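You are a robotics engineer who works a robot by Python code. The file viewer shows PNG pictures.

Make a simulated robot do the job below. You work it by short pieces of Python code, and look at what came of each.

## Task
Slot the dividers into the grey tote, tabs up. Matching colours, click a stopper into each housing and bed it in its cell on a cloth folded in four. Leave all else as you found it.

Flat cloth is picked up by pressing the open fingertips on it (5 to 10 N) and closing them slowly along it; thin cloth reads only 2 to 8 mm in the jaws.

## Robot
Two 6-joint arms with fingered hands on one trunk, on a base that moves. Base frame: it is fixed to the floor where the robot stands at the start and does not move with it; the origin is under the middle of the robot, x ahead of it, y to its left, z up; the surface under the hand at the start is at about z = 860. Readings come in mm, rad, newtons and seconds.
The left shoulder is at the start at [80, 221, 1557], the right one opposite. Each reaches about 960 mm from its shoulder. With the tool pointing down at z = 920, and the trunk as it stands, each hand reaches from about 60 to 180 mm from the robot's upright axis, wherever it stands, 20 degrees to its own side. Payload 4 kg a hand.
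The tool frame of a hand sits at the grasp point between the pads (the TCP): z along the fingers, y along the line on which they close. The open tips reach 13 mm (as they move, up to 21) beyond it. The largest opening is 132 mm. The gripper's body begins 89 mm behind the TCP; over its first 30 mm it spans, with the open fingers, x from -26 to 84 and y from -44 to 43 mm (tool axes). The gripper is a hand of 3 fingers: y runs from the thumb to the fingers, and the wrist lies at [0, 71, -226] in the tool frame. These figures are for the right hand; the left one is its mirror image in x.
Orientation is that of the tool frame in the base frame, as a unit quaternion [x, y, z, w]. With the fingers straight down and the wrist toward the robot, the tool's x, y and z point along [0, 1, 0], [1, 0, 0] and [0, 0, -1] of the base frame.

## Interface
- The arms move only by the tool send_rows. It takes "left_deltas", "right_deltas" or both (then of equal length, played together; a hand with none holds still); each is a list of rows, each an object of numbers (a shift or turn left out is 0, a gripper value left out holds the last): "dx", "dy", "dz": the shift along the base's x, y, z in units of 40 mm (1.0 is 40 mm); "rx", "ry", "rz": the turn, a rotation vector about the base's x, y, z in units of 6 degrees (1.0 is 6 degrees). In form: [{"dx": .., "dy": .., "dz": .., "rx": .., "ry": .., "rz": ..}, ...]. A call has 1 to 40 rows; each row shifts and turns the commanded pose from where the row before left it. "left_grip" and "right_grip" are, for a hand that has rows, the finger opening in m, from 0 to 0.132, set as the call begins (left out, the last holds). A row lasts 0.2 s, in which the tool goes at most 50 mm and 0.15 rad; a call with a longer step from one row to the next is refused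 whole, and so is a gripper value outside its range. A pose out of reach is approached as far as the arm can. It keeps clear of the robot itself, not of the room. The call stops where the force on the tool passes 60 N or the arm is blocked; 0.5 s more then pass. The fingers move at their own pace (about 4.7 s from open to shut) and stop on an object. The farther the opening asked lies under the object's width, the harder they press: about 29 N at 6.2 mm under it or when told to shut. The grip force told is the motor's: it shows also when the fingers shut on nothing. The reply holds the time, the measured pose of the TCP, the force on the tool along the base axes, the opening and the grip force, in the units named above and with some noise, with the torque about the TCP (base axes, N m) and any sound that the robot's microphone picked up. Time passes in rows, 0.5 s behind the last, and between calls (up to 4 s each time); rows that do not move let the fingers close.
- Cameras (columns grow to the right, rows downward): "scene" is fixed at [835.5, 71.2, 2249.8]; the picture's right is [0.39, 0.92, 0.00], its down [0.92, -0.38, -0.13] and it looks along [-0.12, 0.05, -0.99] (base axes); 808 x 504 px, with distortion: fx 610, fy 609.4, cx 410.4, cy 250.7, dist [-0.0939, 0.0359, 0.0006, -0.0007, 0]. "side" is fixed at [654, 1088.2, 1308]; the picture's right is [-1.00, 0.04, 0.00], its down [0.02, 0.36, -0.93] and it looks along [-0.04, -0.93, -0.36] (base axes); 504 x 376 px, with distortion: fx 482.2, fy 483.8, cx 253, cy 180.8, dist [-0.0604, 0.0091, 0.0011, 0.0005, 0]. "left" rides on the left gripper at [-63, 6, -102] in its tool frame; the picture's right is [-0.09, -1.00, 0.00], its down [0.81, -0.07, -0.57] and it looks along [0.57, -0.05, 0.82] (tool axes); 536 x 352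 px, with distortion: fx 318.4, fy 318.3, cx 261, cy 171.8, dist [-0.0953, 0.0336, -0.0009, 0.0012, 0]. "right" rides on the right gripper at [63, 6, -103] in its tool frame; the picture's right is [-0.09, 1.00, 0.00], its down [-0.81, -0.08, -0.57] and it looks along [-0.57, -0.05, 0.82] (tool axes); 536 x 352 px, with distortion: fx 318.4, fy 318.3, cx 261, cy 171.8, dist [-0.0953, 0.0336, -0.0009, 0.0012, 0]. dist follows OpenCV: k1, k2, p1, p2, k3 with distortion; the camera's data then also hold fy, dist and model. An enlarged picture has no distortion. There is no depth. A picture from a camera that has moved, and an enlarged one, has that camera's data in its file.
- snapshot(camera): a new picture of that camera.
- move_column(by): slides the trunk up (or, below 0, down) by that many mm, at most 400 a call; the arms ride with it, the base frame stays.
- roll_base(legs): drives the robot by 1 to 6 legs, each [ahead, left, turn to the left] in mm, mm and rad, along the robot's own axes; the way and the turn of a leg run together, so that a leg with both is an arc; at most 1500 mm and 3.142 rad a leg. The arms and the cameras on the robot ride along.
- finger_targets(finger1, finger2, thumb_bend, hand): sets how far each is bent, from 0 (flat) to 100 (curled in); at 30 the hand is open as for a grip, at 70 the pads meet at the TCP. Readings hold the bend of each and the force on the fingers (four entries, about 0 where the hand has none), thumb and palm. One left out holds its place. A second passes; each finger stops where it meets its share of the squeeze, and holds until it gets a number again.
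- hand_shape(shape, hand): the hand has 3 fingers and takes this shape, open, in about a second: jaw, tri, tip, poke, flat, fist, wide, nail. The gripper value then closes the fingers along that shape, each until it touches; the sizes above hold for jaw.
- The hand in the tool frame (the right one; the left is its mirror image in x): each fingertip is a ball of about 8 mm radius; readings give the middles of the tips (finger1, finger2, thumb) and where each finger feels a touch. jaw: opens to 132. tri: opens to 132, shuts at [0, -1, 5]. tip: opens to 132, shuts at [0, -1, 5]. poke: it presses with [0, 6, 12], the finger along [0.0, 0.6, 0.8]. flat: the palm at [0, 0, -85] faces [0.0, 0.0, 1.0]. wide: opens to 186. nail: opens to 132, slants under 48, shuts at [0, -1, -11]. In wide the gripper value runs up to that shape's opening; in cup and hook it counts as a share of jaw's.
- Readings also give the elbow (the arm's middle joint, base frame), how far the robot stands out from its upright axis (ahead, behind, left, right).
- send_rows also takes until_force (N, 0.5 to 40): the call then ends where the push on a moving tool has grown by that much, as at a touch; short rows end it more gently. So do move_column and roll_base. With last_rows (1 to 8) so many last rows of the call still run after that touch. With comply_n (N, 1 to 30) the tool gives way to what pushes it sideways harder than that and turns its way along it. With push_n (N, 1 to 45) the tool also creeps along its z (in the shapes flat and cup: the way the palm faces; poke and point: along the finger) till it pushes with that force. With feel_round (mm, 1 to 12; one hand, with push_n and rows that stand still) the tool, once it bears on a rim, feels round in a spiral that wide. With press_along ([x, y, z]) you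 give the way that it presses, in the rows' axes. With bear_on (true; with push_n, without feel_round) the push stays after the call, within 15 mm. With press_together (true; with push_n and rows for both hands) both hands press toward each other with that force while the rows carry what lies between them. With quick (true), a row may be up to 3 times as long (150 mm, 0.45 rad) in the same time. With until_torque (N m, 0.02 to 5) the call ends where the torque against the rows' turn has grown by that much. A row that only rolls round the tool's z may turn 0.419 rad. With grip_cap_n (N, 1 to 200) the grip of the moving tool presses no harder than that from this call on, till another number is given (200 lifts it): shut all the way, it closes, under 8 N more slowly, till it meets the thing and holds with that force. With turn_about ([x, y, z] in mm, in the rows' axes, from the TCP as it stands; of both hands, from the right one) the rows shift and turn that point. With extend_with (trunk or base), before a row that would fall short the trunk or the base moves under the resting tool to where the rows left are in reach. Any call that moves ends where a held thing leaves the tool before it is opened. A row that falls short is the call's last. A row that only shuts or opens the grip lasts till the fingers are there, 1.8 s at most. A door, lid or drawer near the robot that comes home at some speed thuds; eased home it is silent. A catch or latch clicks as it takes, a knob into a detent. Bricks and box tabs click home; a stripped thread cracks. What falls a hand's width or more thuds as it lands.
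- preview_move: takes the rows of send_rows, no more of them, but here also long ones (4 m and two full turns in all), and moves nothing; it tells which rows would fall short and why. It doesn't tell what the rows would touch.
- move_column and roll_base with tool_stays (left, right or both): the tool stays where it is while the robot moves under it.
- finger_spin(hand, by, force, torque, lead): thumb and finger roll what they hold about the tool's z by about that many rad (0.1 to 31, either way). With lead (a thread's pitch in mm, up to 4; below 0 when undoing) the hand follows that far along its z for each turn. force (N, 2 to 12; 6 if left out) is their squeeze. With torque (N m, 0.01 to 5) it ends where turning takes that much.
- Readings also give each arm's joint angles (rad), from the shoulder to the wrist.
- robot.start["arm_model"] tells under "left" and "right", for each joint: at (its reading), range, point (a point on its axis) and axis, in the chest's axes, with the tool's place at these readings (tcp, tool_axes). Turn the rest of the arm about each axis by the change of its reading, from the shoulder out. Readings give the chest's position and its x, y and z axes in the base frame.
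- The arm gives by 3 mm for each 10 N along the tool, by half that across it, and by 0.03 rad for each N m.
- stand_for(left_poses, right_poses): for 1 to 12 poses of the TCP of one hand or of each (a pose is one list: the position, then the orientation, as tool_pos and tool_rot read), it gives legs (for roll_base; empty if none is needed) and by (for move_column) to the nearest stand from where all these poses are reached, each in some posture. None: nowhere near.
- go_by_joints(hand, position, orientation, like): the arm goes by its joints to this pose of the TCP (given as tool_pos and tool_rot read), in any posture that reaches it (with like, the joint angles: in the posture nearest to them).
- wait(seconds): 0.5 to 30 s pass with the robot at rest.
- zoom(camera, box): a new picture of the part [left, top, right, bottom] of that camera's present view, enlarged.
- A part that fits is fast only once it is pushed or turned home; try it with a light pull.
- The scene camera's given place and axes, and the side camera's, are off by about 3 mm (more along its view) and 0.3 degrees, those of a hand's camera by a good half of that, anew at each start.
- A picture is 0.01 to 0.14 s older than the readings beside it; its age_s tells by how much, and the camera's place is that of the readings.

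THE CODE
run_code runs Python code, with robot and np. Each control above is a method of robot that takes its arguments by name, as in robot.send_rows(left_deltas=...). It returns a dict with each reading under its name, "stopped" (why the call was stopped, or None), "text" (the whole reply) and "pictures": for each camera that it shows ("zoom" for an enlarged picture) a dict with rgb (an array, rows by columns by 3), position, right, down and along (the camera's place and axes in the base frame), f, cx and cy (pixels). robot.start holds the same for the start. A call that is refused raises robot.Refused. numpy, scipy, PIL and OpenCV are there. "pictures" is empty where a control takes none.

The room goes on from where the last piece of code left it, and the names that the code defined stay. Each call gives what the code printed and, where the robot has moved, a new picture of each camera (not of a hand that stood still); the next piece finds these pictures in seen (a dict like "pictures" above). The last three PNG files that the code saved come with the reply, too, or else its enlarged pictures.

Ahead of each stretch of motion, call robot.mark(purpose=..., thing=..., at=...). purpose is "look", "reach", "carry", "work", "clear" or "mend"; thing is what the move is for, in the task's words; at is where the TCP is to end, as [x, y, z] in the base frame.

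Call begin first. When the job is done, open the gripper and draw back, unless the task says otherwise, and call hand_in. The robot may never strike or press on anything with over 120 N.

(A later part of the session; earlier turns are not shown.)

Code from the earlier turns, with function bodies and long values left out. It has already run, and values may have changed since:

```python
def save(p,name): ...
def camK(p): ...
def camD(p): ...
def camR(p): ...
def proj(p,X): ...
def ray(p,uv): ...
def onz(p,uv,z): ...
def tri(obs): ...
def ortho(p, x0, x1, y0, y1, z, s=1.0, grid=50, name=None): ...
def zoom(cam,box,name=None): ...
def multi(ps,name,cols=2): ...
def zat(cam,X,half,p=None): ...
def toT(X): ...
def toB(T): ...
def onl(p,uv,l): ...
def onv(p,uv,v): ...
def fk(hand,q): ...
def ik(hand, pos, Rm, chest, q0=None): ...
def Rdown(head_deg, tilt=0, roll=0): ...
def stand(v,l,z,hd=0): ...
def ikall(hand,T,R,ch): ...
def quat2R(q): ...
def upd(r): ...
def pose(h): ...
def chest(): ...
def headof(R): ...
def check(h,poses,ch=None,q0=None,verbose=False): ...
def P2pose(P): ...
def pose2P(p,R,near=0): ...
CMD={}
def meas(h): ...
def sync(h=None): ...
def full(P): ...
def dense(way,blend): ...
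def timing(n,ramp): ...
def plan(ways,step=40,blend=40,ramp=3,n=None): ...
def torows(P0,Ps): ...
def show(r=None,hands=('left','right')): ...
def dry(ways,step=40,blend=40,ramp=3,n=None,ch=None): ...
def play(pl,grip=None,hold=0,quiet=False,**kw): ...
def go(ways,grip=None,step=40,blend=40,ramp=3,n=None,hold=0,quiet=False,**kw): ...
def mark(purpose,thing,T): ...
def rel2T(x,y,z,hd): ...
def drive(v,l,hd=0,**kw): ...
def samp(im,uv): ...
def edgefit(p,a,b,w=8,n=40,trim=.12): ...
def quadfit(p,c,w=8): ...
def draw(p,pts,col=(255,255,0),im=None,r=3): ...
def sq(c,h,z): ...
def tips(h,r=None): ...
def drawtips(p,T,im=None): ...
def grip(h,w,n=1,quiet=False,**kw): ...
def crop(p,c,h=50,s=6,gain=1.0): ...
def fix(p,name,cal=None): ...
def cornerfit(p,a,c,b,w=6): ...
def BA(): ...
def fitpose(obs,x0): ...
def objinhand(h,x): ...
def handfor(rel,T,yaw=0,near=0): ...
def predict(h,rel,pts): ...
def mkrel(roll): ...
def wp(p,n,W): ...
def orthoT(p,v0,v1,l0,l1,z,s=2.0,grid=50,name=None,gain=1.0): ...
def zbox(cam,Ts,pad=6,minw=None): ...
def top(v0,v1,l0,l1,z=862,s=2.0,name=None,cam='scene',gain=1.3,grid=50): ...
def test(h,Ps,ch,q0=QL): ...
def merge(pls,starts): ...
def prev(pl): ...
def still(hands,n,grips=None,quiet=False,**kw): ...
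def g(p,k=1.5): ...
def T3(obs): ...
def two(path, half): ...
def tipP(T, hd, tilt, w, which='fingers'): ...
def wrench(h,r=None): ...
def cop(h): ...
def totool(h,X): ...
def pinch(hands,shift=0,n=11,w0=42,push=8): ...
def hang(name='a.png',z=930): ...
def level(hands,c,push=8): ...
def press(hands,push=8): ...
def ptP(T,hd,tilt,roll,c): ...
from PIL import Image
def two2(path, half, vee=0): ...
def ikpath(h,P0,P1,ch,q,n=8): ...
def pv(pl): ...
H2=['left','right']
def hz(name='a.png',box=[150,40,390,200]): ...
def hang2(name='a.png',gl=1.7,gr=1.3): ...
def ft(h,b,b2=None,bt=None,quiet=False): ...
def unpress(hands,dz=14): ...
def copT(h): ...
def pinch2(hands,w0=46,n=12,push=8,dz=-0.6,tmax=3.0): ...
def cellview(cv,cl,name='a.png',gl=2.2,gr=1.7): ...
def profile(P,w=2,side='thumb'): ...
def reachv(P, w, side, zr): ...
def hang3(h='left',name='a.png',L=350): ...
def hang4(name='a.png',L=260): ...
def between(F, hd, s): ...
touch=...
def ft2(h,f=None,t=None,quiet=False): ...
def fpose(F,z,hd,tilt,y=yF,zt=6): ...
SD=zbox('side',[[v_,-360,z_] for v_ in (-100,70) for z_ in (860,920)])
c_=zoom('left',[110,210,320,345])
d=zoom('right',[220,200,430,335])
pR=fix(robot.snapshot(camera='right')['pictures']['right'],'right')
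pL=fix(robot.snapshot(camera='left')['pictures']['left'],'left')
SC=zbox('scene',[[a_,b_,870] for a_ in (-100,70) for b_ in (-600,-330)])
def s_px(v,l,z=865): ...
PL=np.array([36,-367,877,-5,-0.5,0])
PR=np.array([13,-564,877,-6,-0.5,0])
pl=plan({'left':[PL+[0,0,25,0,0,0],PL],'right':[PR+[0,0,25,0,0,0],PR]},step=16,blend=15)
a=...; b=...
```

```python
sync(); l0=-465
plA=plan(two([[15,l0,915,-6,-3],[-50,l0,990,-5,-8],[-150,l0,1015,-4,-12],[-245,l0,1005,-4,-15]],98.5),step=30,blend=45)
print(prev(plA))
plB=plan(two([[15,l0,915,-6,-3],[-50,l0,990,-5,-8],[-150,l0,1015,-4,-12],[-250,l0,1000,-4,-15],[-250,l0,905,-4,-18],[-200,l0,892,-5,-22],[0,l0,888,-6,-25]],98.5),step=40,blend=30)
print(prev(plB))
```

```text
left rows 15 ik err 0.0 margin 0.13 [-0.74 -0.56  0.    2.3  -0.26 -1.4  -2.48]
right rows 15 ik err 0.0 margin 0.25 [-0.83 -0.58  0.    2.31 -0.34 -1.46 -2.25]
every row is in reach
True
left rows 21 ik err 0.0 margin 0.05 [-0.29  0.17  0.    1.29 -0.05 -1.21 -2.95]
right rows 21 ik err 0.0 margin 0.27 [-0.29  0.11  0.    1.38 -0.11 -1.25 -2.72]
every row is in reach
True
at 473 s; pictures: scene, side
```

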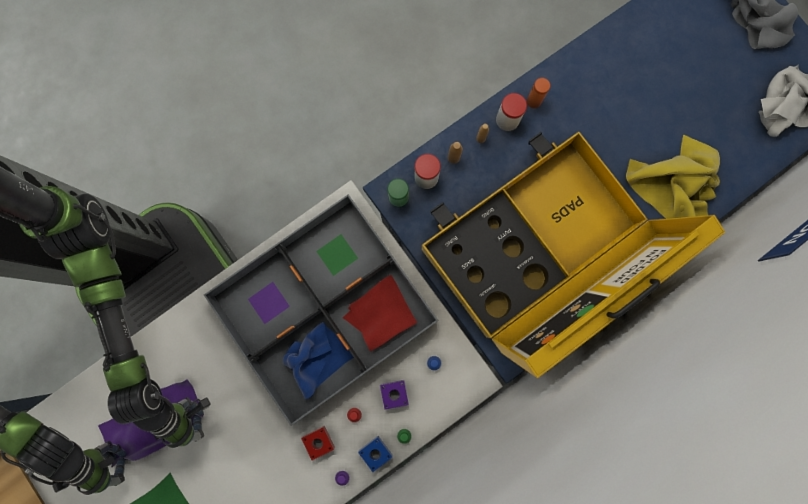

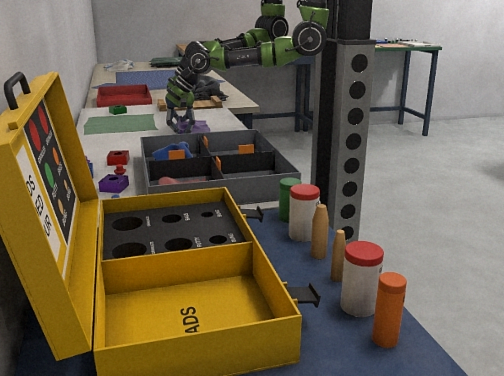

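```python
mark('mend','purple cloth',plA['left'][-1]); r=play(plA,hold=1)
V=hang4(L=150)
```

```text
t 476.2 stopped None chestT [-455.68 -467.5  1556.8 ] hd 0.44
  left [-238.59 -366.68 1004.9    -4.4   -14.75   -0.08] F [ 0.42 -0.41 -1.1 ] Tq [0.08 0.04 0.02] w 0.0 g 24.8 q [-0.76 -0.56  0.    2.31 -0.28 -1.4  -2.47]
  right [-252.56 -563.   1004.6    -4.41  -14.99   -0.02] F [ 0.66 -0.67 -0.3 ] Tq [ 0.12  0.08 -0.04] w 0.0 g 24.9 q [-0.83 -0.59  0.    2.32 -0.34 -1.46 -2.23]
  > left joints allow a turn about the tool's z of: [0.349, -0.873]
  > right joints allow a turn about the tool's z of: [0.698, -0.524]
at 479 s; pictures: scene, right, left, side, a.png
```

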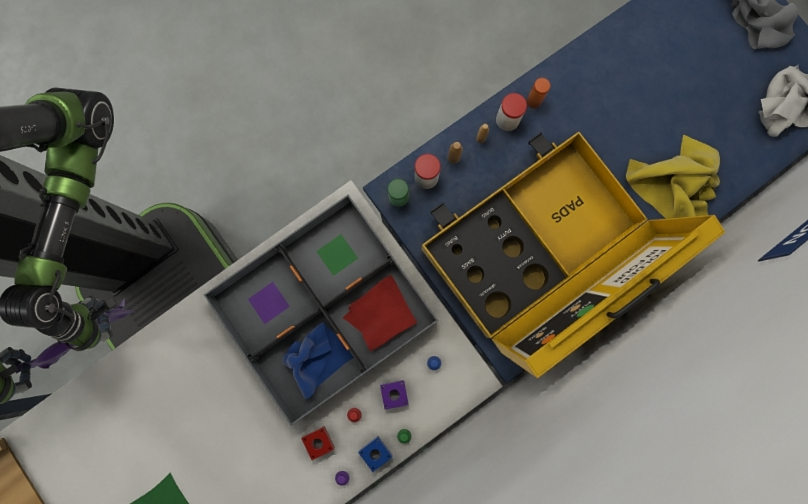

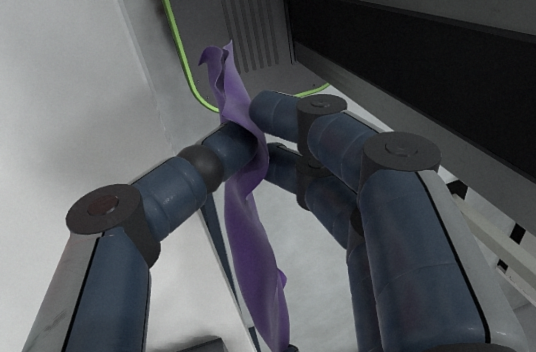

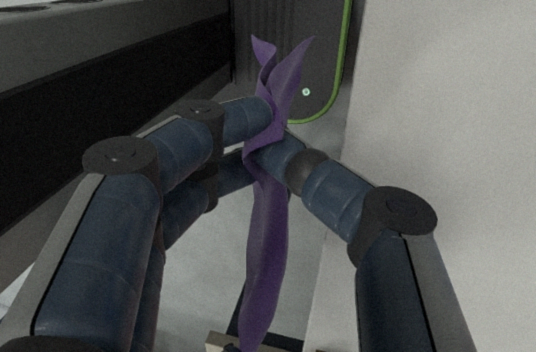

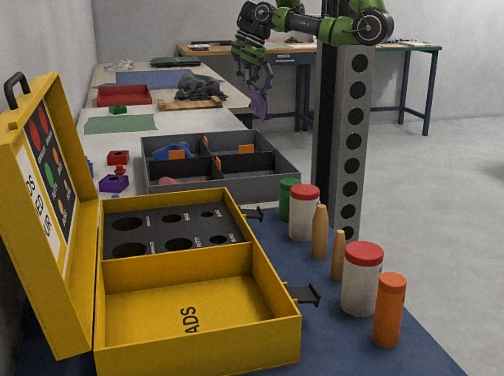

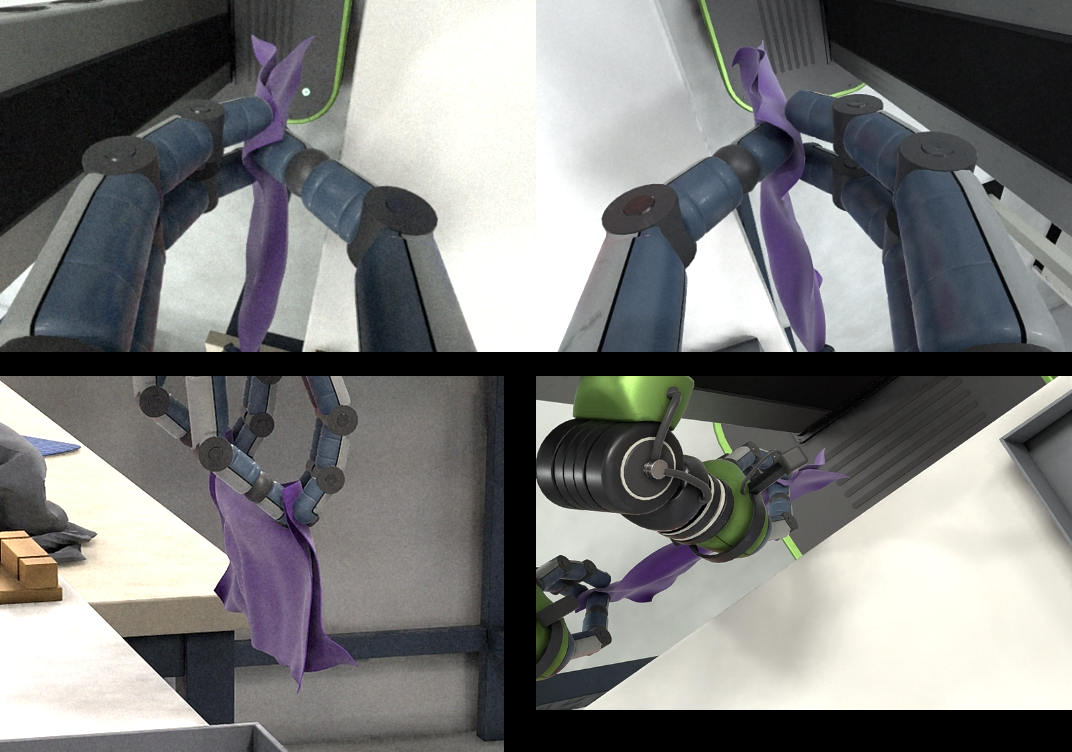

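```python
sync()
pl=plan(two([[-247,l0,905,-4,-18],[-195,l0,891,-5,-23],[-4,l0,886,-6,-25]],100),step=26,blend=30)
if prev(pl):
    mark('mend','purple cloth',pl['left'][-1]); r=play(pl,hold=1)
    hz('b.png',box=[0,0,536,352])
    mark('clear','purple cloth',[10,-370,930])
    still(H2,3,grips=22,quiet=True)
    pl=plan(two([[16,l0,889,-6,-22],[24,l0,912,-4,-12],[15,l0,938,0,0]],100),step=16,blend=15)
    if prev(pl): play(pl,hold=1)
top(-170,90,-640,-290,865,3,'cl.png',gain=1.5)
hz(box=[0,0,536,352])
```

```text
left rows 17 ik err 0.0 margin 0.05 [-0.29  0.17  0.    1.29 -0.05 -1.21 -2.95]
right rows 17 ik err 0.0 margin 0.27 [-0.29  0.1   0.    1.38 -0.11 -1.24 -2.72]
every row is in reach
t 488.5 stopped None chestT [-452.43 -467.65 1556.8 ] hd 0.44
  left [   7.13 -365.87  885.9    -5.74  -25.31   -0.11] F [ 0.23 -0.77 -1.2 ] Tq [0.14 0.05 0.01] w 0.0 g 24.8 q [-0.3   0.15  0.    1.32 -0.05 -1.22 -2.94]
  right [ -13.47 -565.05  885.3    -5.55  -24.94   -0.29] F [ 0.01 -0.82 -0.4 ] Tq [ 0.12 -0.02 -0.06] w 0.0 g 25.6 q [-0.29  0.08  0.    1.41 -0.1  -1.24 -2.72]
  > left joints allow a turn about the tool's z of: [0.0, -1.92]
  > right joints allow a turn about the tool's z of: [1.745, -0.175]
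left rows 13 ik err 0.0 margin 0.05 [-0.36 -0.1   0.    1.73 -0.27 -0.98 -2.72]
right rows 13 ik err 0.0 margin 0.29 [-0.36 -0.1   0.    1.73 -0.28 -0.99 -2.69]
every row is in reach
t 494.0 stopped None chestT [-453.55 -467.59 1556.8 ] hd 0.44
  left [  15.73 -365.13  938.     -0.18   -0.43    0.2 ] F [-0.17 -0.27 -0.3 ] Tq [ 0.03 -0.06  0.02] w 21.8 g 0.1 q [-0.36 -0.1   0.    1.74 -0.26 -0.99 -2.72]
  right [  15.54 -565.31  937.4     0.15   -0.43    0.19] F [ 0.37 -0.6   0.2 ] Tq [ 0.08  0.04 -0.02] w 22.6 g 0.2 q [-0.36 -0.11  0.    1.74 -0.28 -0.99 -2.7 ]
  > left joints allow a turn about the tool's z of: [0.175, -1.745]
  > right joints allow a turn about the tool's z of: [1.745, -0.175]
at 494 s; pictures: scene, right, left, side, b.png, cl.png, a.png
```

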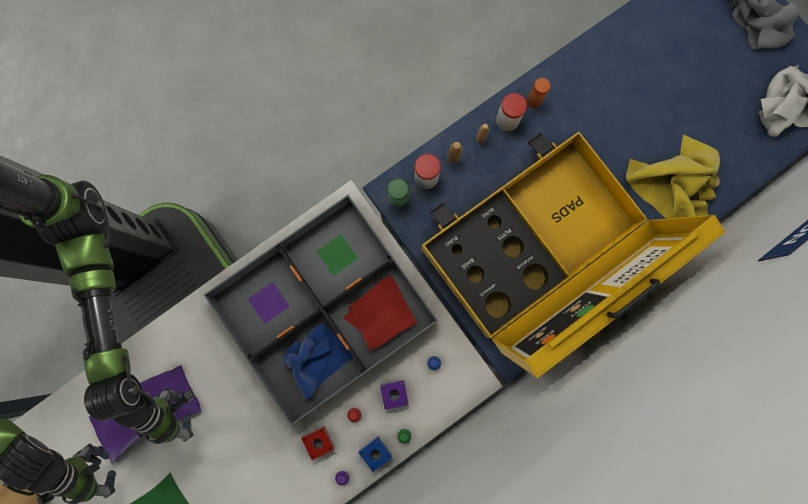

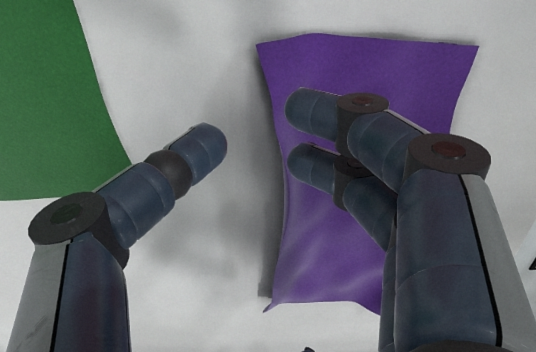

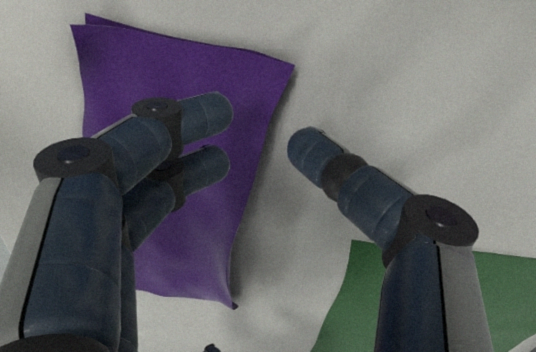

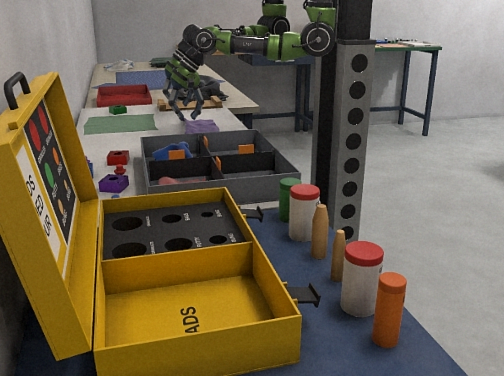

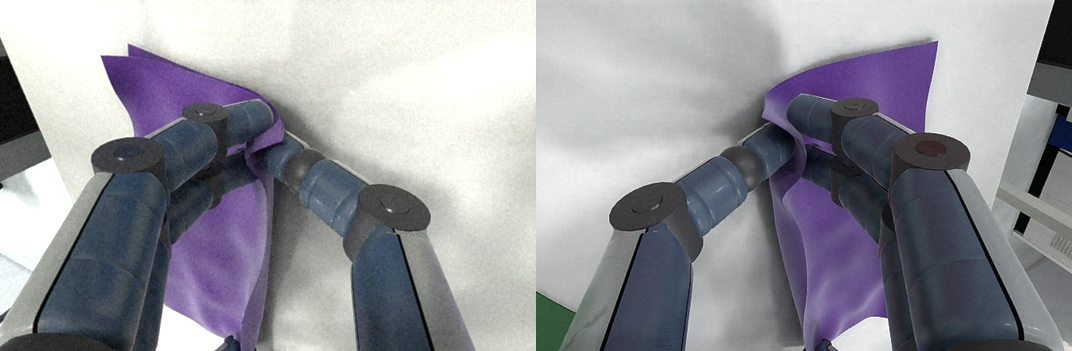

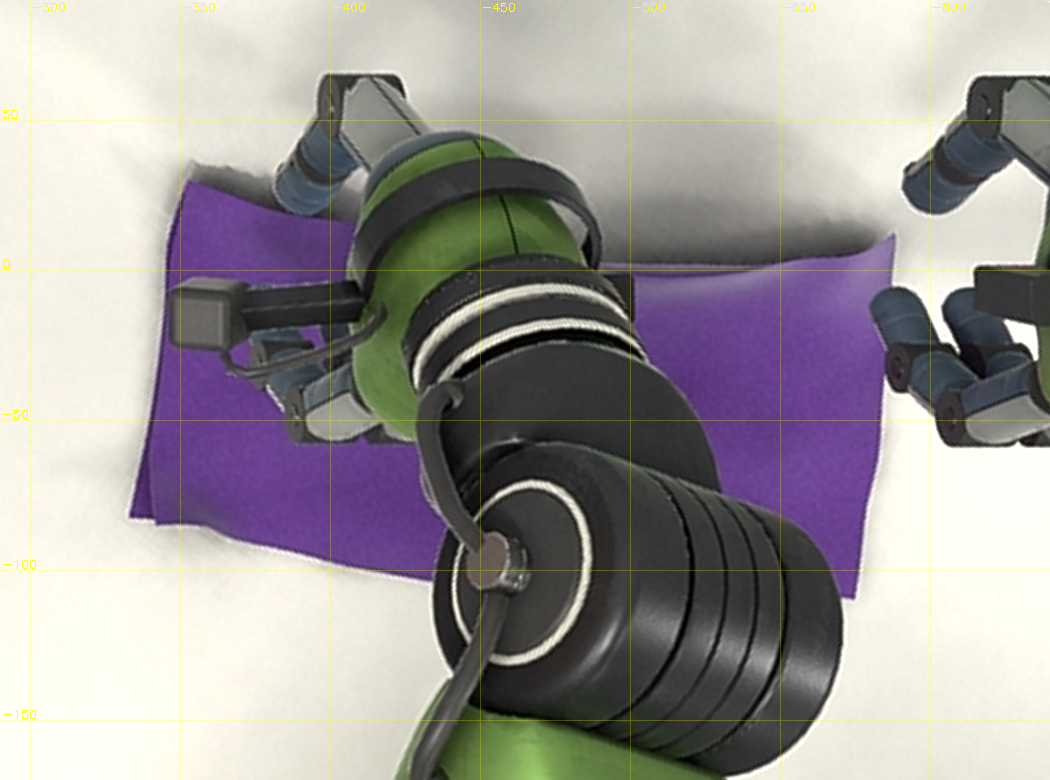

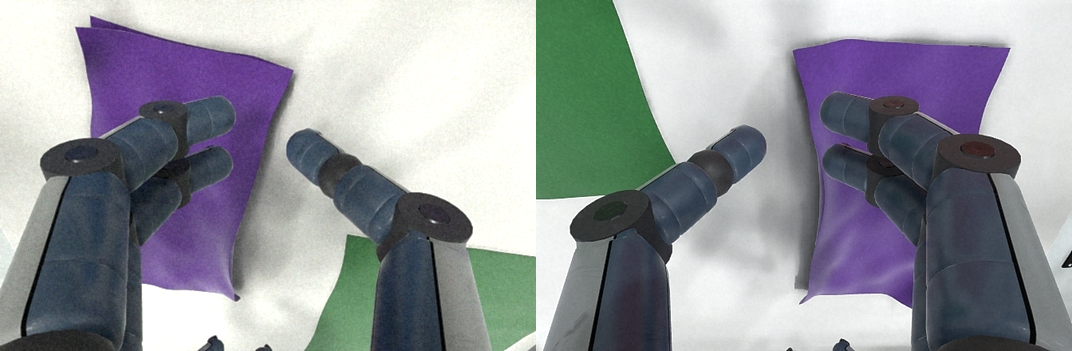

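```python
sync()
PL=np.r_[between((-70,-402),-5,45),879,-5,0.5,0]; PR=np.r_[between((-80,-525),-5,45),879,-5,0.5,0]
pl=plan({'left':[PL+[0,0,25,0,0,0],PL],'right':[PR+[0,0,25,0,0,0],PR]},step=20,blend=20)
if prev(pl):
    mark('work','purple cloth',PL); play(pl,grip={'left':29,'right':29},hold=1,quiet=True)
    c=touch(H2,6)
    ft2('left',t=30); ft2('right',t=30)
hz(box=[0,0,536,352])
top(-170,90,-640,-290,865,3,'cl.png',gain=1.5)
```

```text
left rows 9 ik err 0.0 margin 0.28 [-0.53 -0.2   0.    1.65 -0.38 -0.83 -2.53]
right rows 9 ik err 0.0 margin 0.32 [-0.59 -0.2   0.    1.65 -0.53 -0.94 -2.25]
every row is in reach
{'left': ('cop', np.float64(13.6), 'F', np.float64(-6.4), array([ -48.27, -404.4 ,  875.4 ,   -4.81,    0.32,    0.02]), 29.6), 'right': ('cop', np.float64(34.4), 'F', np.float64(-6.7), array([ -58.85, -526.53,  875.6 ,   -4.74,    0.5 ,   -0.13]), 28.9)}
left 499.4 None [ -48.42 -404.57  875.1    -4.81    0.56    0.12] F [-0.25 -1.07  4.7 ] [61.0, 61.0, 31.0] [[-12.2, 22.2, 5.1], [11.6, 21.5, 4.9], [-0.2, -74.1, 3.4]]
right 501.0 None [ -57.81 -526.05  876.1    -4.74    0.83   -0.26] F [0.58 0.27 7.7 ] [61.0, 61.0, 30.0] [[12.5, 23.0, 4.7], [-11.8, 24.3, 4.7], [0.3, -73.9, 5.5]]
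at 501 s; pictures: scene, right, left, side, a.png, cl.png
```

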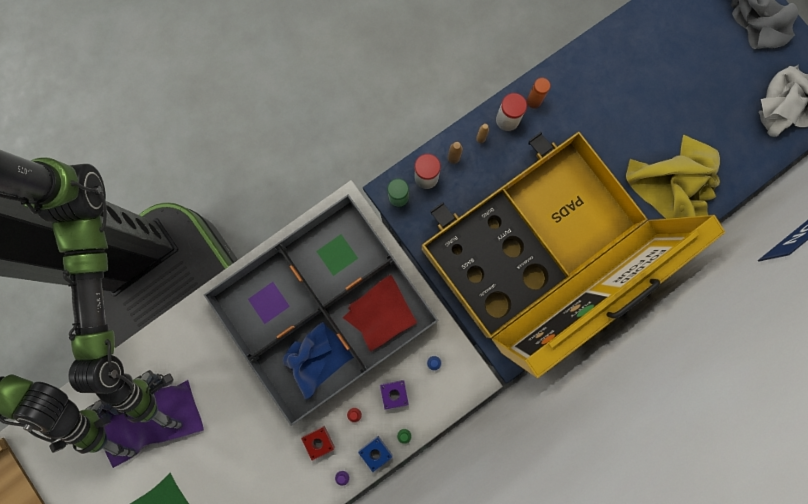

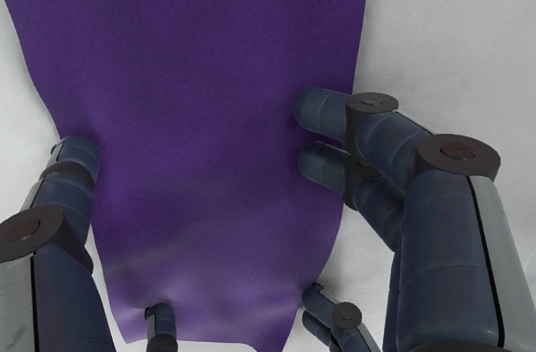

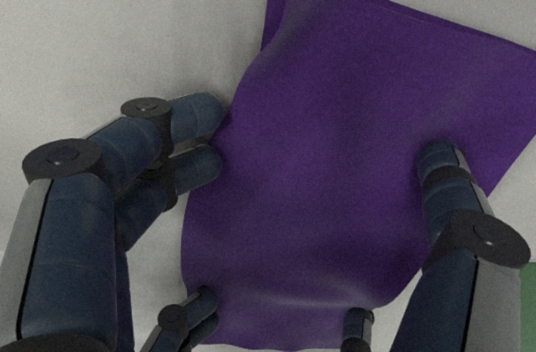

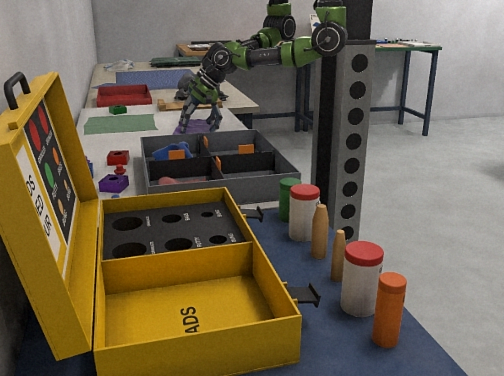

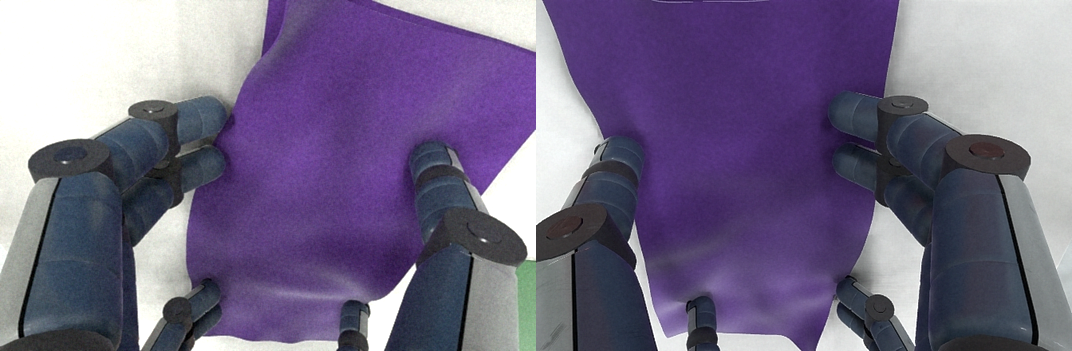

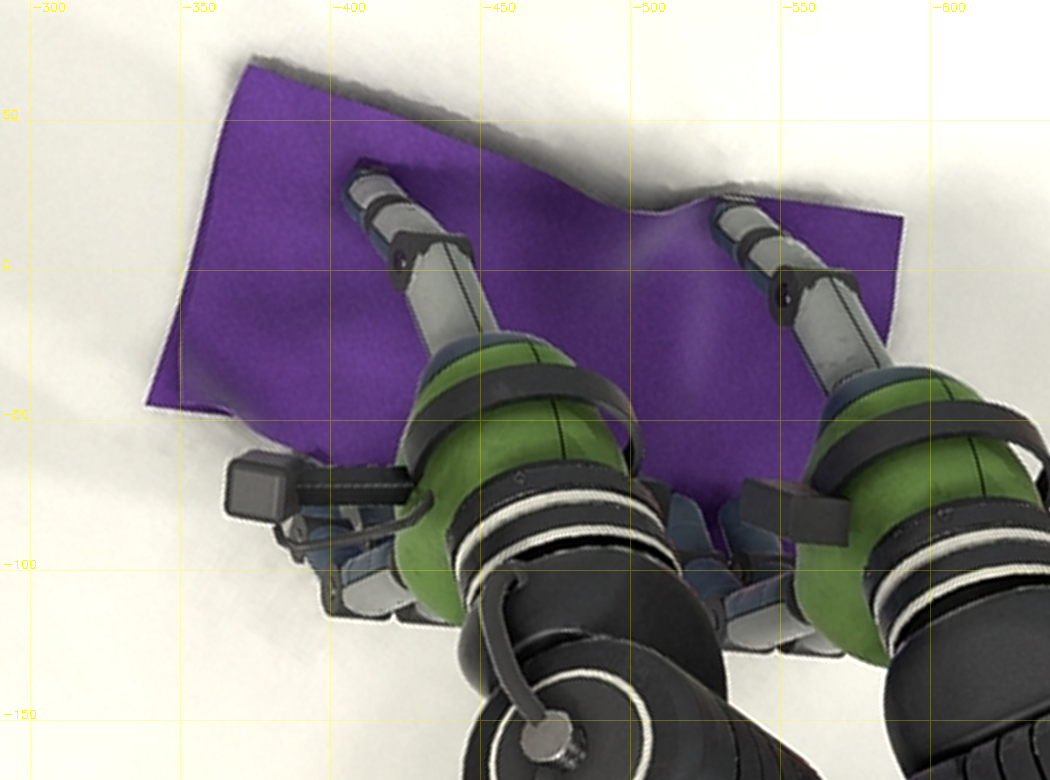

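```python
def spin(name,C,hd,C2,rightpark,lift=True,zs=0):
    mark('reach',name,[C[0],C[1],878])
    if lift: unpress(H2,16)
    sync(); L=CMD['left']; R=CMD['right']
    pl=plan({'left':[[(L[0]+C[0])/2,(L[1]+C[1])/2,905+zs,(L[3]+hd)/2,-0.3,0],[C[0],C[1],892,hd-2,-0.3,0],[C[0],C[1],878,hd,-0.3,0]],
             'right':[np.r_[R[:2]+[0,-30],max(R[2],915),R[3:]],rightpark]},step=20,blend=12,n=16)
    if not prev(pl): return False
    r=play(pl,grip={'left':92,'right':46},hold=1)
    if r['stopped']: return False
    c=touch(['left'],5,5)
    if abs(c['left'][2])>35: c=level(['left'],c,5)
    sync('left'); z=CMD['left'][2]; t=CMD['left'][4]
    pl=plan({'left':[[C2[0]*.85+C[0]*.15,C2[1]*.85+C[1]*.15,z,hd*0.7,t,0],[C2[0],C2[1],z,0,t,0]]},n=16,blend=10)
    print('max turn/row',np.abs(np.diff(pl['left'][:,3])).max())
    if not prev(pl): return False
    mark('work',name,pl['left'][-1]); r=play(pl,push_n=5); return True
print(spin('purple cloth',(-15,-470),77,(-42,-467),[-55,-660,935,-8,0,-3]))
top(-220,130,-620,-320,863,2.5,'cl.png',gain=1.5)
```

```text
unpress stopped in row 2 (left hand): the held thing left the tool; the commanded pose is now the measured one {'left': np.float64(889.4), 'right': np.float64(888.7)}
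left rows 16 ik err 0.0 margin 0.28 [-0.7   0.24  0.    1.15 -0.61 -1.72 -1.09]
right rows 16 ik err 0.0 margin 0.18 [-0.1  -0.34  0.    1.93 -0.15 -0.91 -2.82]
every row is in reach
t 505.7 stopped None chestT [-453.78 -468.57 1556.8 ] hd 0.44
  left [ -15.1  -471.18  877.9    77.09    0.      0.  ] F [-0.34 -0.13 -0.2 ] Tq [-0.01 -0.07  0.  ] w 92.0 g 0.2 q [-0.71  0.23  0.    1.17 -0.62 -1.73 -1.09]
  right [ -54.75 -660.53  934.5    -8.07    0.3    -3.07] F [-0.22  0.36  0.5 ] Tq [-0.05 -0.04 -0.03] w 45.6 g 0.1 q [-0.1  -0.36  0.    1.95 -0.15 -0.9  -2.82]
  > left joints allow a turn about the tool's z of: [1.745, -0.873]
  > right joints allow a turn about the tool's z of: [1.745, 0.0]
{'left': ('cop', np.float64(25.6), 'F', np.float64(-5.5), array([ -14.93, -471.33,  874.4 ,   77.09,   -0.46,    0.11]), 92.0)}
max turn/row 5.9302766748083116
left rows 16 ik err 0.0 margin 0.31 [-0.69 -0.07  0.    1.51 -0.52 -0.94 -2.26]
every row is in reach
t 510.8 stopped None chestT [-454.82 -468.22 1556.8 ] hd 0.44
  left [ -41.21 -468.22  874.4    -0.18   -0.64   -0.07] F [-0.45 -0.61  4.7 ] Tq [-0.1  -0.04  0.05] w 92.0 g 0.1 q [-0.7  -0.07  0.    1.52 -0.52 -0.95 -2.25]
  > left joints allow a turn about the tool's z of: [0.349, -2.094]
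True
at 511 s; pictures: scene, right, left, side, cl.png
```

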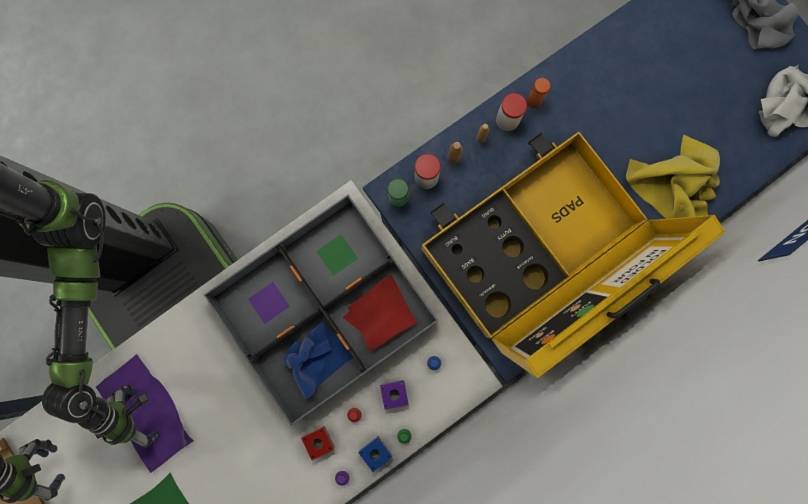

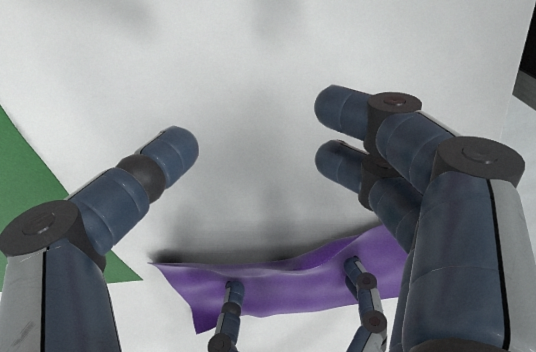

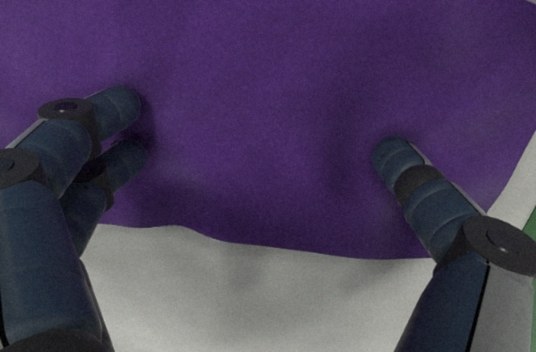

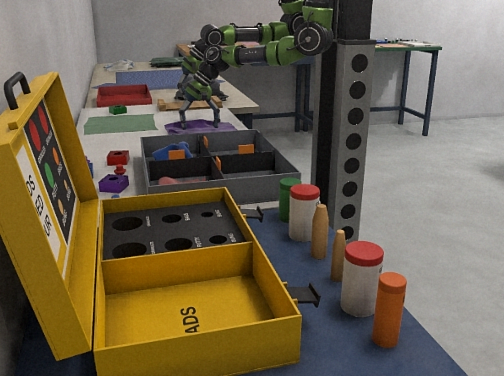

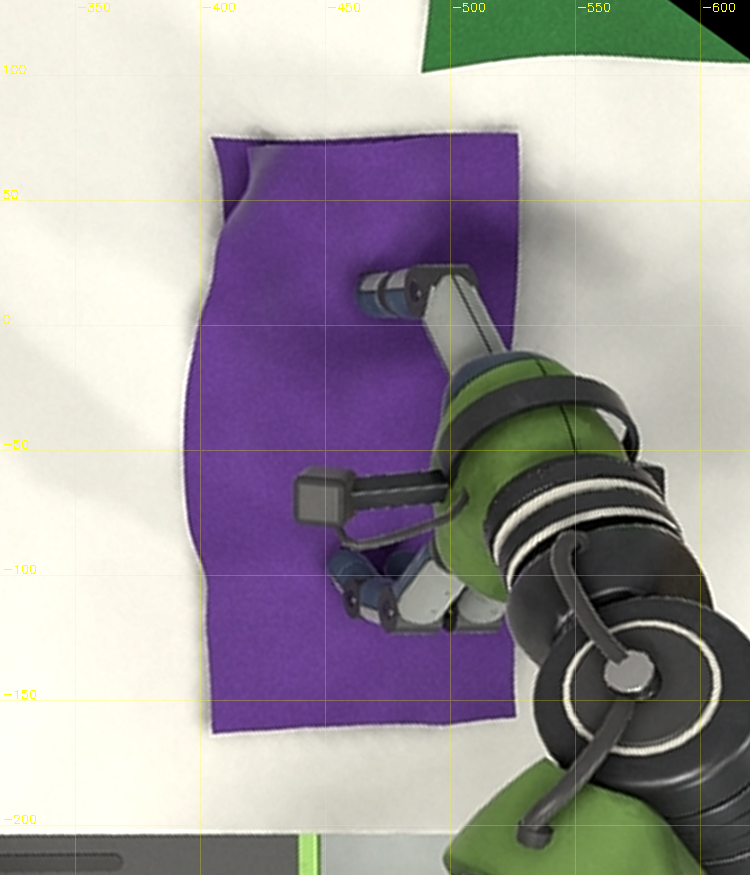

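```python
pR=fix(robot.snapshot(camera='right')['pictures']['right'],'right'); pL=fix(robot.snapshot(camera='left')['pictures']['left'],'left')
for z in (862,870,878):
    print(z,'L cam',toT(onz(pL,[(180,226),(230,243),(290,249),(350,257)],z)).round(0)[:,:2].tolist(),'R cam',toT(onz(pR,[(270,262),(300,256),(330,241)],z)).round(0)[:,:2].tolist())
multi([g(zoom('right',[140,200,420,345]),1.6),g(zbox('side',[[v_,-420,z_] for v_ in (-170,90) for z_ in (860,900)]),1.6)],'a.png')
```

```text
862 L cam [[-77.0, -524.0], [-51.0, -534.0], [-18.0, -536.0], [16.0, -539.0]] R cam [[-26.0, -492.0], [-53.0, -494.0], [-81.0, -509.0]]
870 L cam [[-74.0, -516.0], [-50.0, -525.0], [-20.0, -527.0], [12.0, -530.0]] R cam [[-28.0, -503.0], [-54.0, -505.0], [-81.0, -519.0]]
878 L cam [[-72.0, -508.0], [-50.0, -517.0], [-22.0, -518.0], [8.0, -521.0]] R cam [[-30.0, -514.0], [-55.0, -516.0], [-80.0, -529.0]]
at 511 s; pictures: a.png
```

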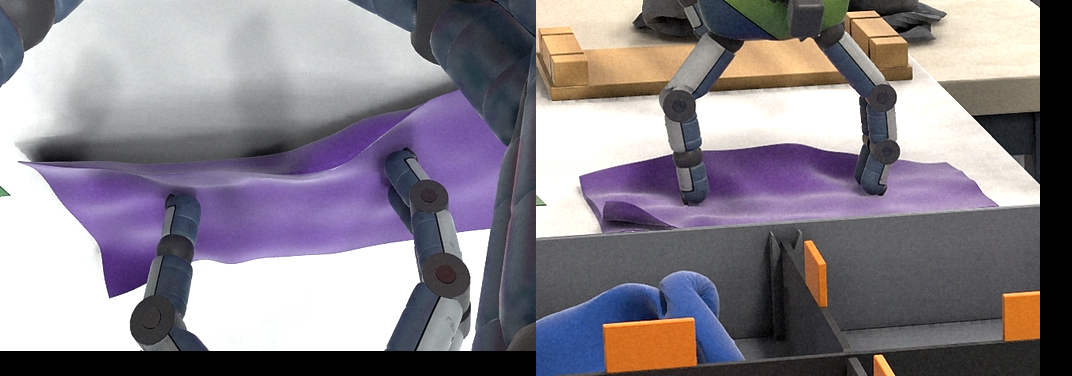

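```python
PL=np.array([-43.5,-427.5,878,2,-1.3,4.5]); PR=np.array([-41,-500.5,878,2,-1.3,-4.5])
mark('reach','purple cloth',PL)
unpress(['left'])
pl=plan({'left':[PL+[0,4,22,0,0,0],PL+[0,4,12,0,0,0],PL],'right':[PR+[0,-25,38,0,0,0],PR+[0,4,22,0,0,0],PR]},step=22,blend=8,n=13)
if prev(pl):
    r=play(pl,grip={'left':46,'right':46},hold=1)
    if not r['stopped']: c=press(H2)
hz(box=[60,0,480,280])
pR=fix(robot.snapshot(camera='right')['pictures']['right'],'right'); pL=fix(robot.snapshot(camera='left')['pictures']['left'],'left')
```

```text
unpress None {'left': np.float64(886.1)}
left rows 13 ik err 0.0 margin 0.60 [-0.55 -0.15  0.    1.61 -0.39 -0.88 -2.37]
right rows 13 ik err 0.0 margin 0.19 [-0.55 -0.14  0.    1.6  -0.35 -0.86 -2.44]
every row is in reach
t 515.3 stopped None chestT [-454.13 -467.46 1556.8 ] hd 0.44
  left [ -44.73 -425.58  876.1     2.07   -1.2     4.09] F [-0.41 -0.01  1.5 ] Tq [ 0.08 -0.04  0.01] w 44.9 g 0.1 q [-0.57 -0.16  0.    1.61 -0.41 -0.88 -2.35]
  right [ -40.32 -499.76  878.3     2.1    -1.46   -4.37] F [0.82 0.01 0.5 ] Tq [-0.01  0.09 -0.03] w 46.0 g 0.1 q [-0.55 -0.15  0.    1.61 -0.35 -0.86 -2.44]
  > left joints allow a turn about the tool's z of: [0.349, -0.349]
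  > right joints allow a turn about the tool's z of: [0.349, -0.349]
{'left': (np.float64(1.1), np.float64(-5.7), array([ -44.78, -425.77,  875.4 ,    2.09,   -0.79,    4.06])), 'right': (np.float64(-38.1), np.float64(-8.6), array([ -40.37, -499.55,  875.4 ,    2.16,   -1.04,   -4.39]))}
{'left': (np.float64(27.4), np.float64(-7.4), np.float64(-1.04)), 'right': (np.float64(3.9), np.float64(-7.9), np.float64(-0.47))}
{'left': (np.float64(8.0), np.float64(-5.9), np.float64(-1.57)), 'right': (np.float64(-21.8), np.float64(-7.2), np.float64(-0.22))}
at 519 s; pictures: scene, right, left, side, a.png
```

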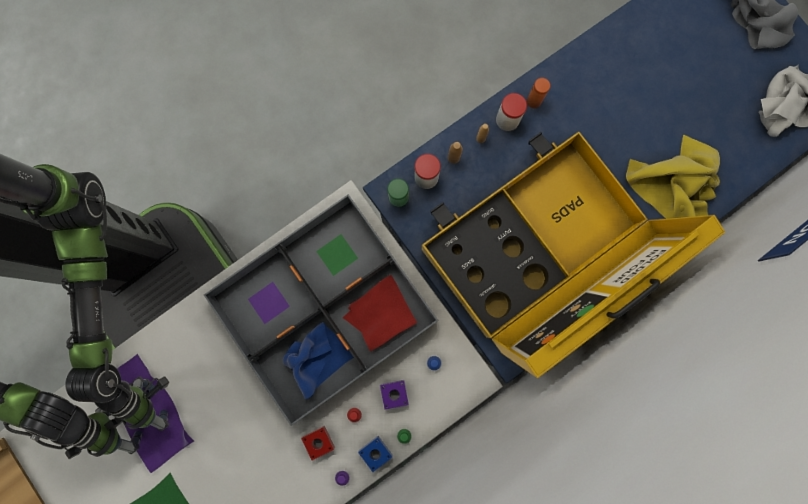

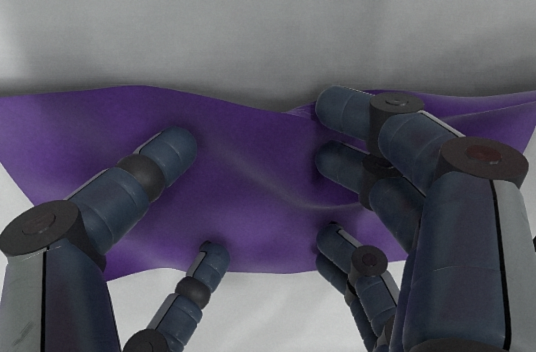

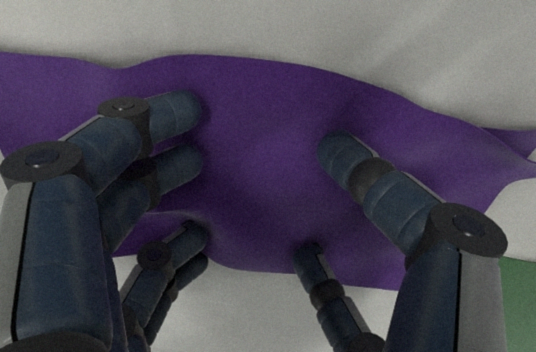

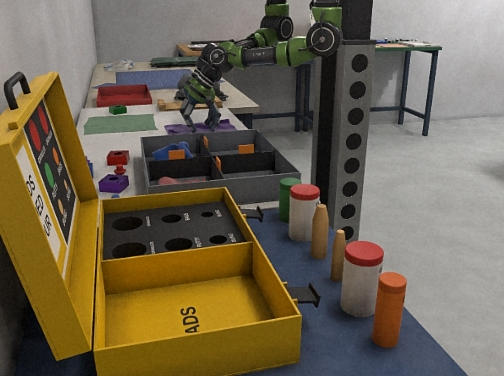

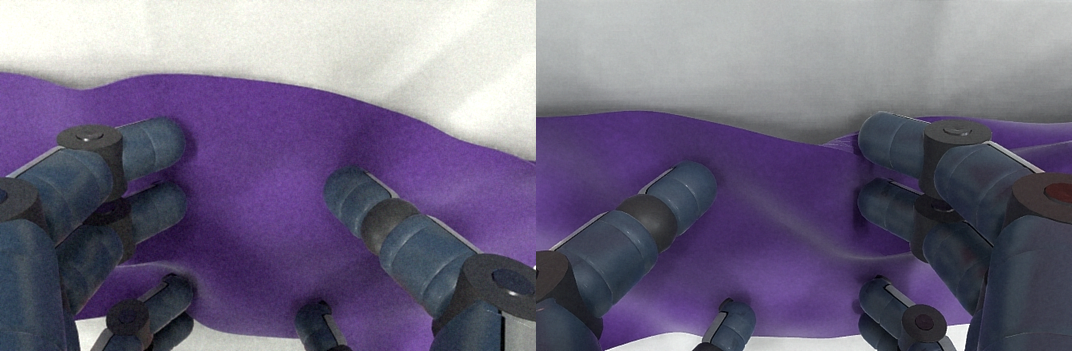

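```python
CMD['right'][4]+=0.1
mark('work','purple cloth',CMD['left'])
pinch2(H2)
multi([g(zoom('left',[120,0,420,200]),1.8),g(zoom('right',[120,0,420,200]),1.5),g(zoom('left',[190,40,340,140]),2.0),g(zoom('right',[190,50,340,150]),1.7)],'a.png')
top(-220,130,-620,-320,863,2.5,'cl.png',gain=1.5)
```

```text
t 521.5 stopped None chestT [-455.34 -467.38 1556.8 ] hd 0.44
  left [ -43.87 -426.7   876.1     1.85   -2.8     4.45] F [-0.6  -2.12  6.6 ] Tq [-0.02 -0.09 -0.01] w 0.0 g 24.9 q [-0.55 -0.14  0.    1.6  -0.37 -0.9  -2.39]
  right [ -40.41 -498.41  875.6     2.15   -0.79   -4.44] F [-0.27  2.32  5.7 ] Tq [0.05 0.02 0.01] w 0.0 g 25.0 q [-0.56 -0.15  0.    1.6  -0.36 -0.84 -2.43]
  > left joints allow a turn about the tool's z of: [0.349, -0.349]
  > right joints allow a turn about the tool's z of: [0.349, -0.349]
left [[-12.8, 3.9, 5.3], [11.9, 3.6, 5.9], [0.2, -10.9, 5.0]]
right [[12.1, 4.0, 4.7], [-11.8, 6.4, 5.5], [-0.3, -11.1, 3.6]]
at 522 s; pictures: scene, right, left, side, a.png, cl.png
```

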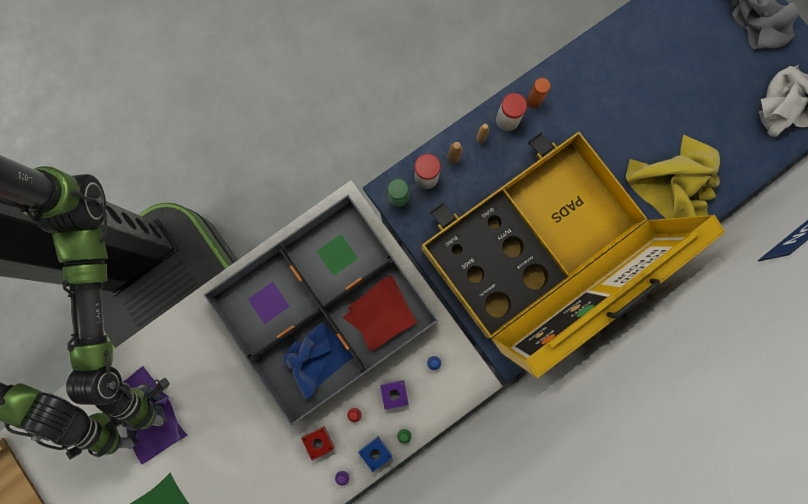

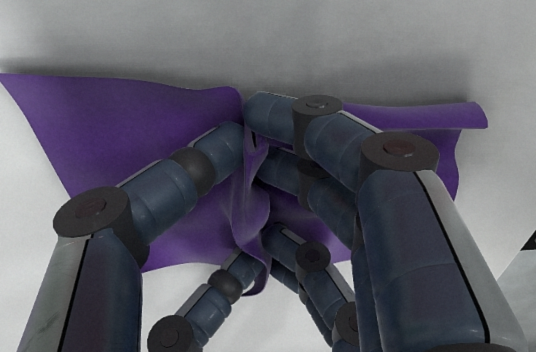

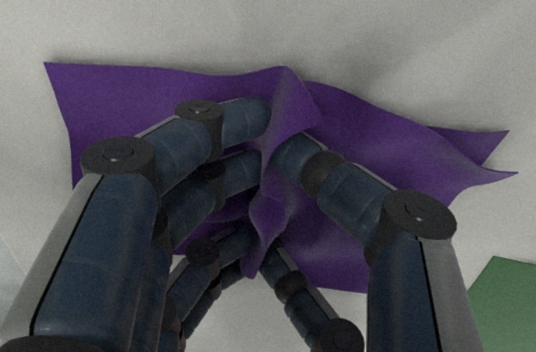

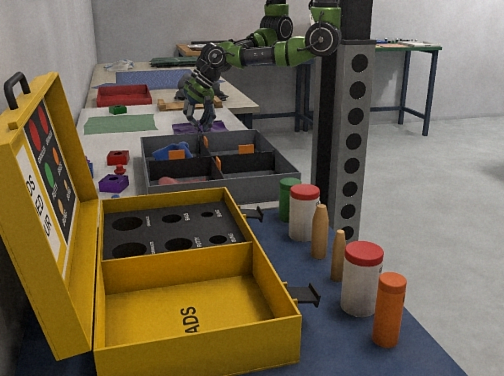

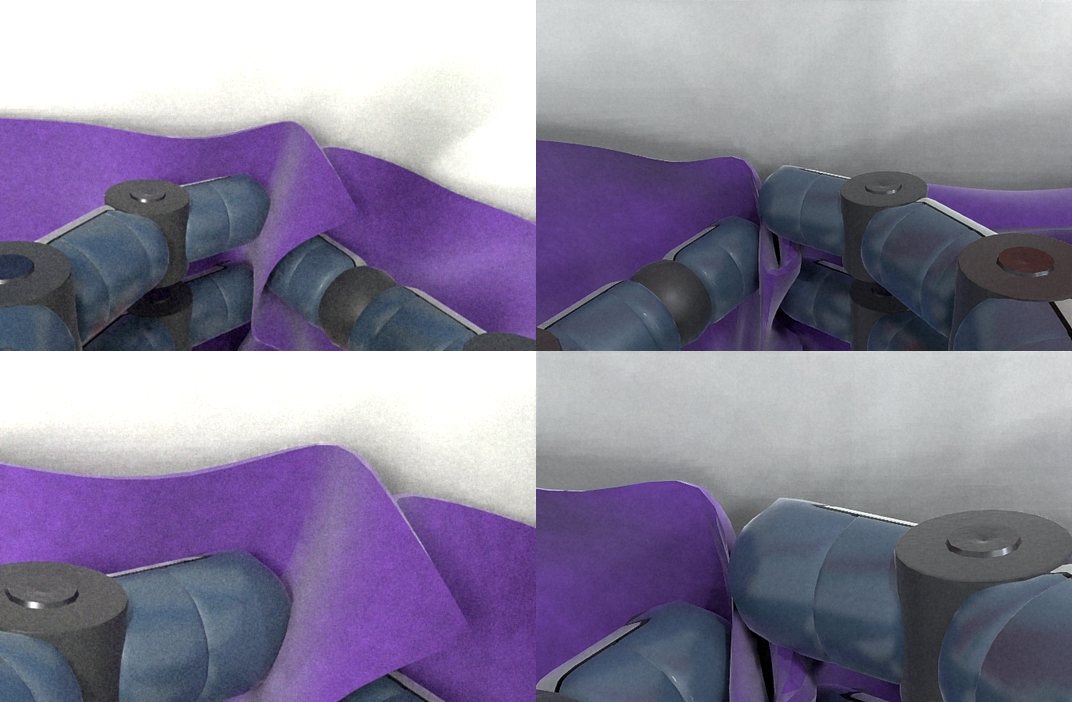

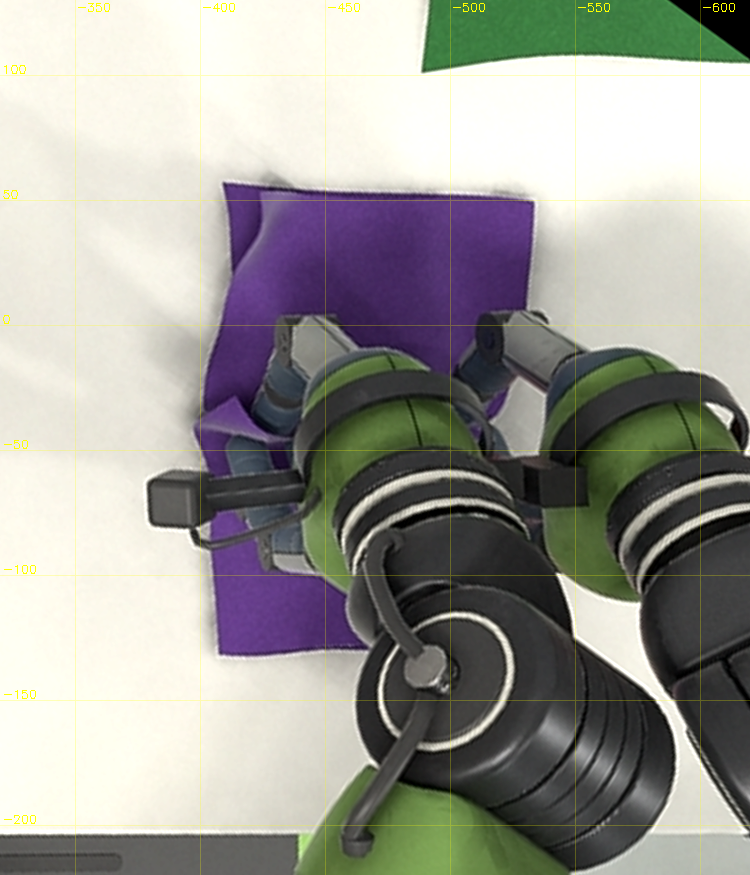

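```python
sync()
pl=plan(two2([[-42,-462.5,905,2,-2,4.5],[-36,-464,985,1,0,4.6],[-30,-467,1058,0,2,4.6]],35.7),step=24,blend=45)
if prev(pl):
    mark('carry','purple cloth',[-100,-55,895]); play(pl,hold=2)
    V=hang4(L=130)
```

```text
left rows 11 ik err 0.0 margin 0.41 [-0.55 -0.13  0.    2.1  -0.31 -1.3  -2.59]
right rows 11 ik err 0.0 margin 0.42 [-0.55 -0.13  0.    2.11 -0.32 -1.31 -2.58]
every row is in reach
t 524.3 stopped None chestT [-453.94 -467.5  1556.8 ] hd 0.44
  left [ -30.42 -430.69 1055.      0.22    1.51    4.51] F [-0.16 -2.84 -0.7 ] Tq [-0.05 -0.08 -0.04] w 0.0 g 24.9 q [-0.56 -0.14  0.    2.11 -0.32 -1.31 -2.58]
  right [ -30.69 -503.37 1054.8    -0.07    1.85   -4.68] F [ 0.95  3.17 -0.8 ] Tq [ 0.    0.13 -0.01] w 0.0 g 24.9 q [-0.55 -0.15  0.    2.12 -0.32 -1.3  -2.57]
  > left joints allow a turn about the tool's z of: [0.349, -0.349]
  > right joints allow a turn about the tool's z of: [0.349, -0.349]
at 525 s; pictures: scene, right, left, side, a.png
```

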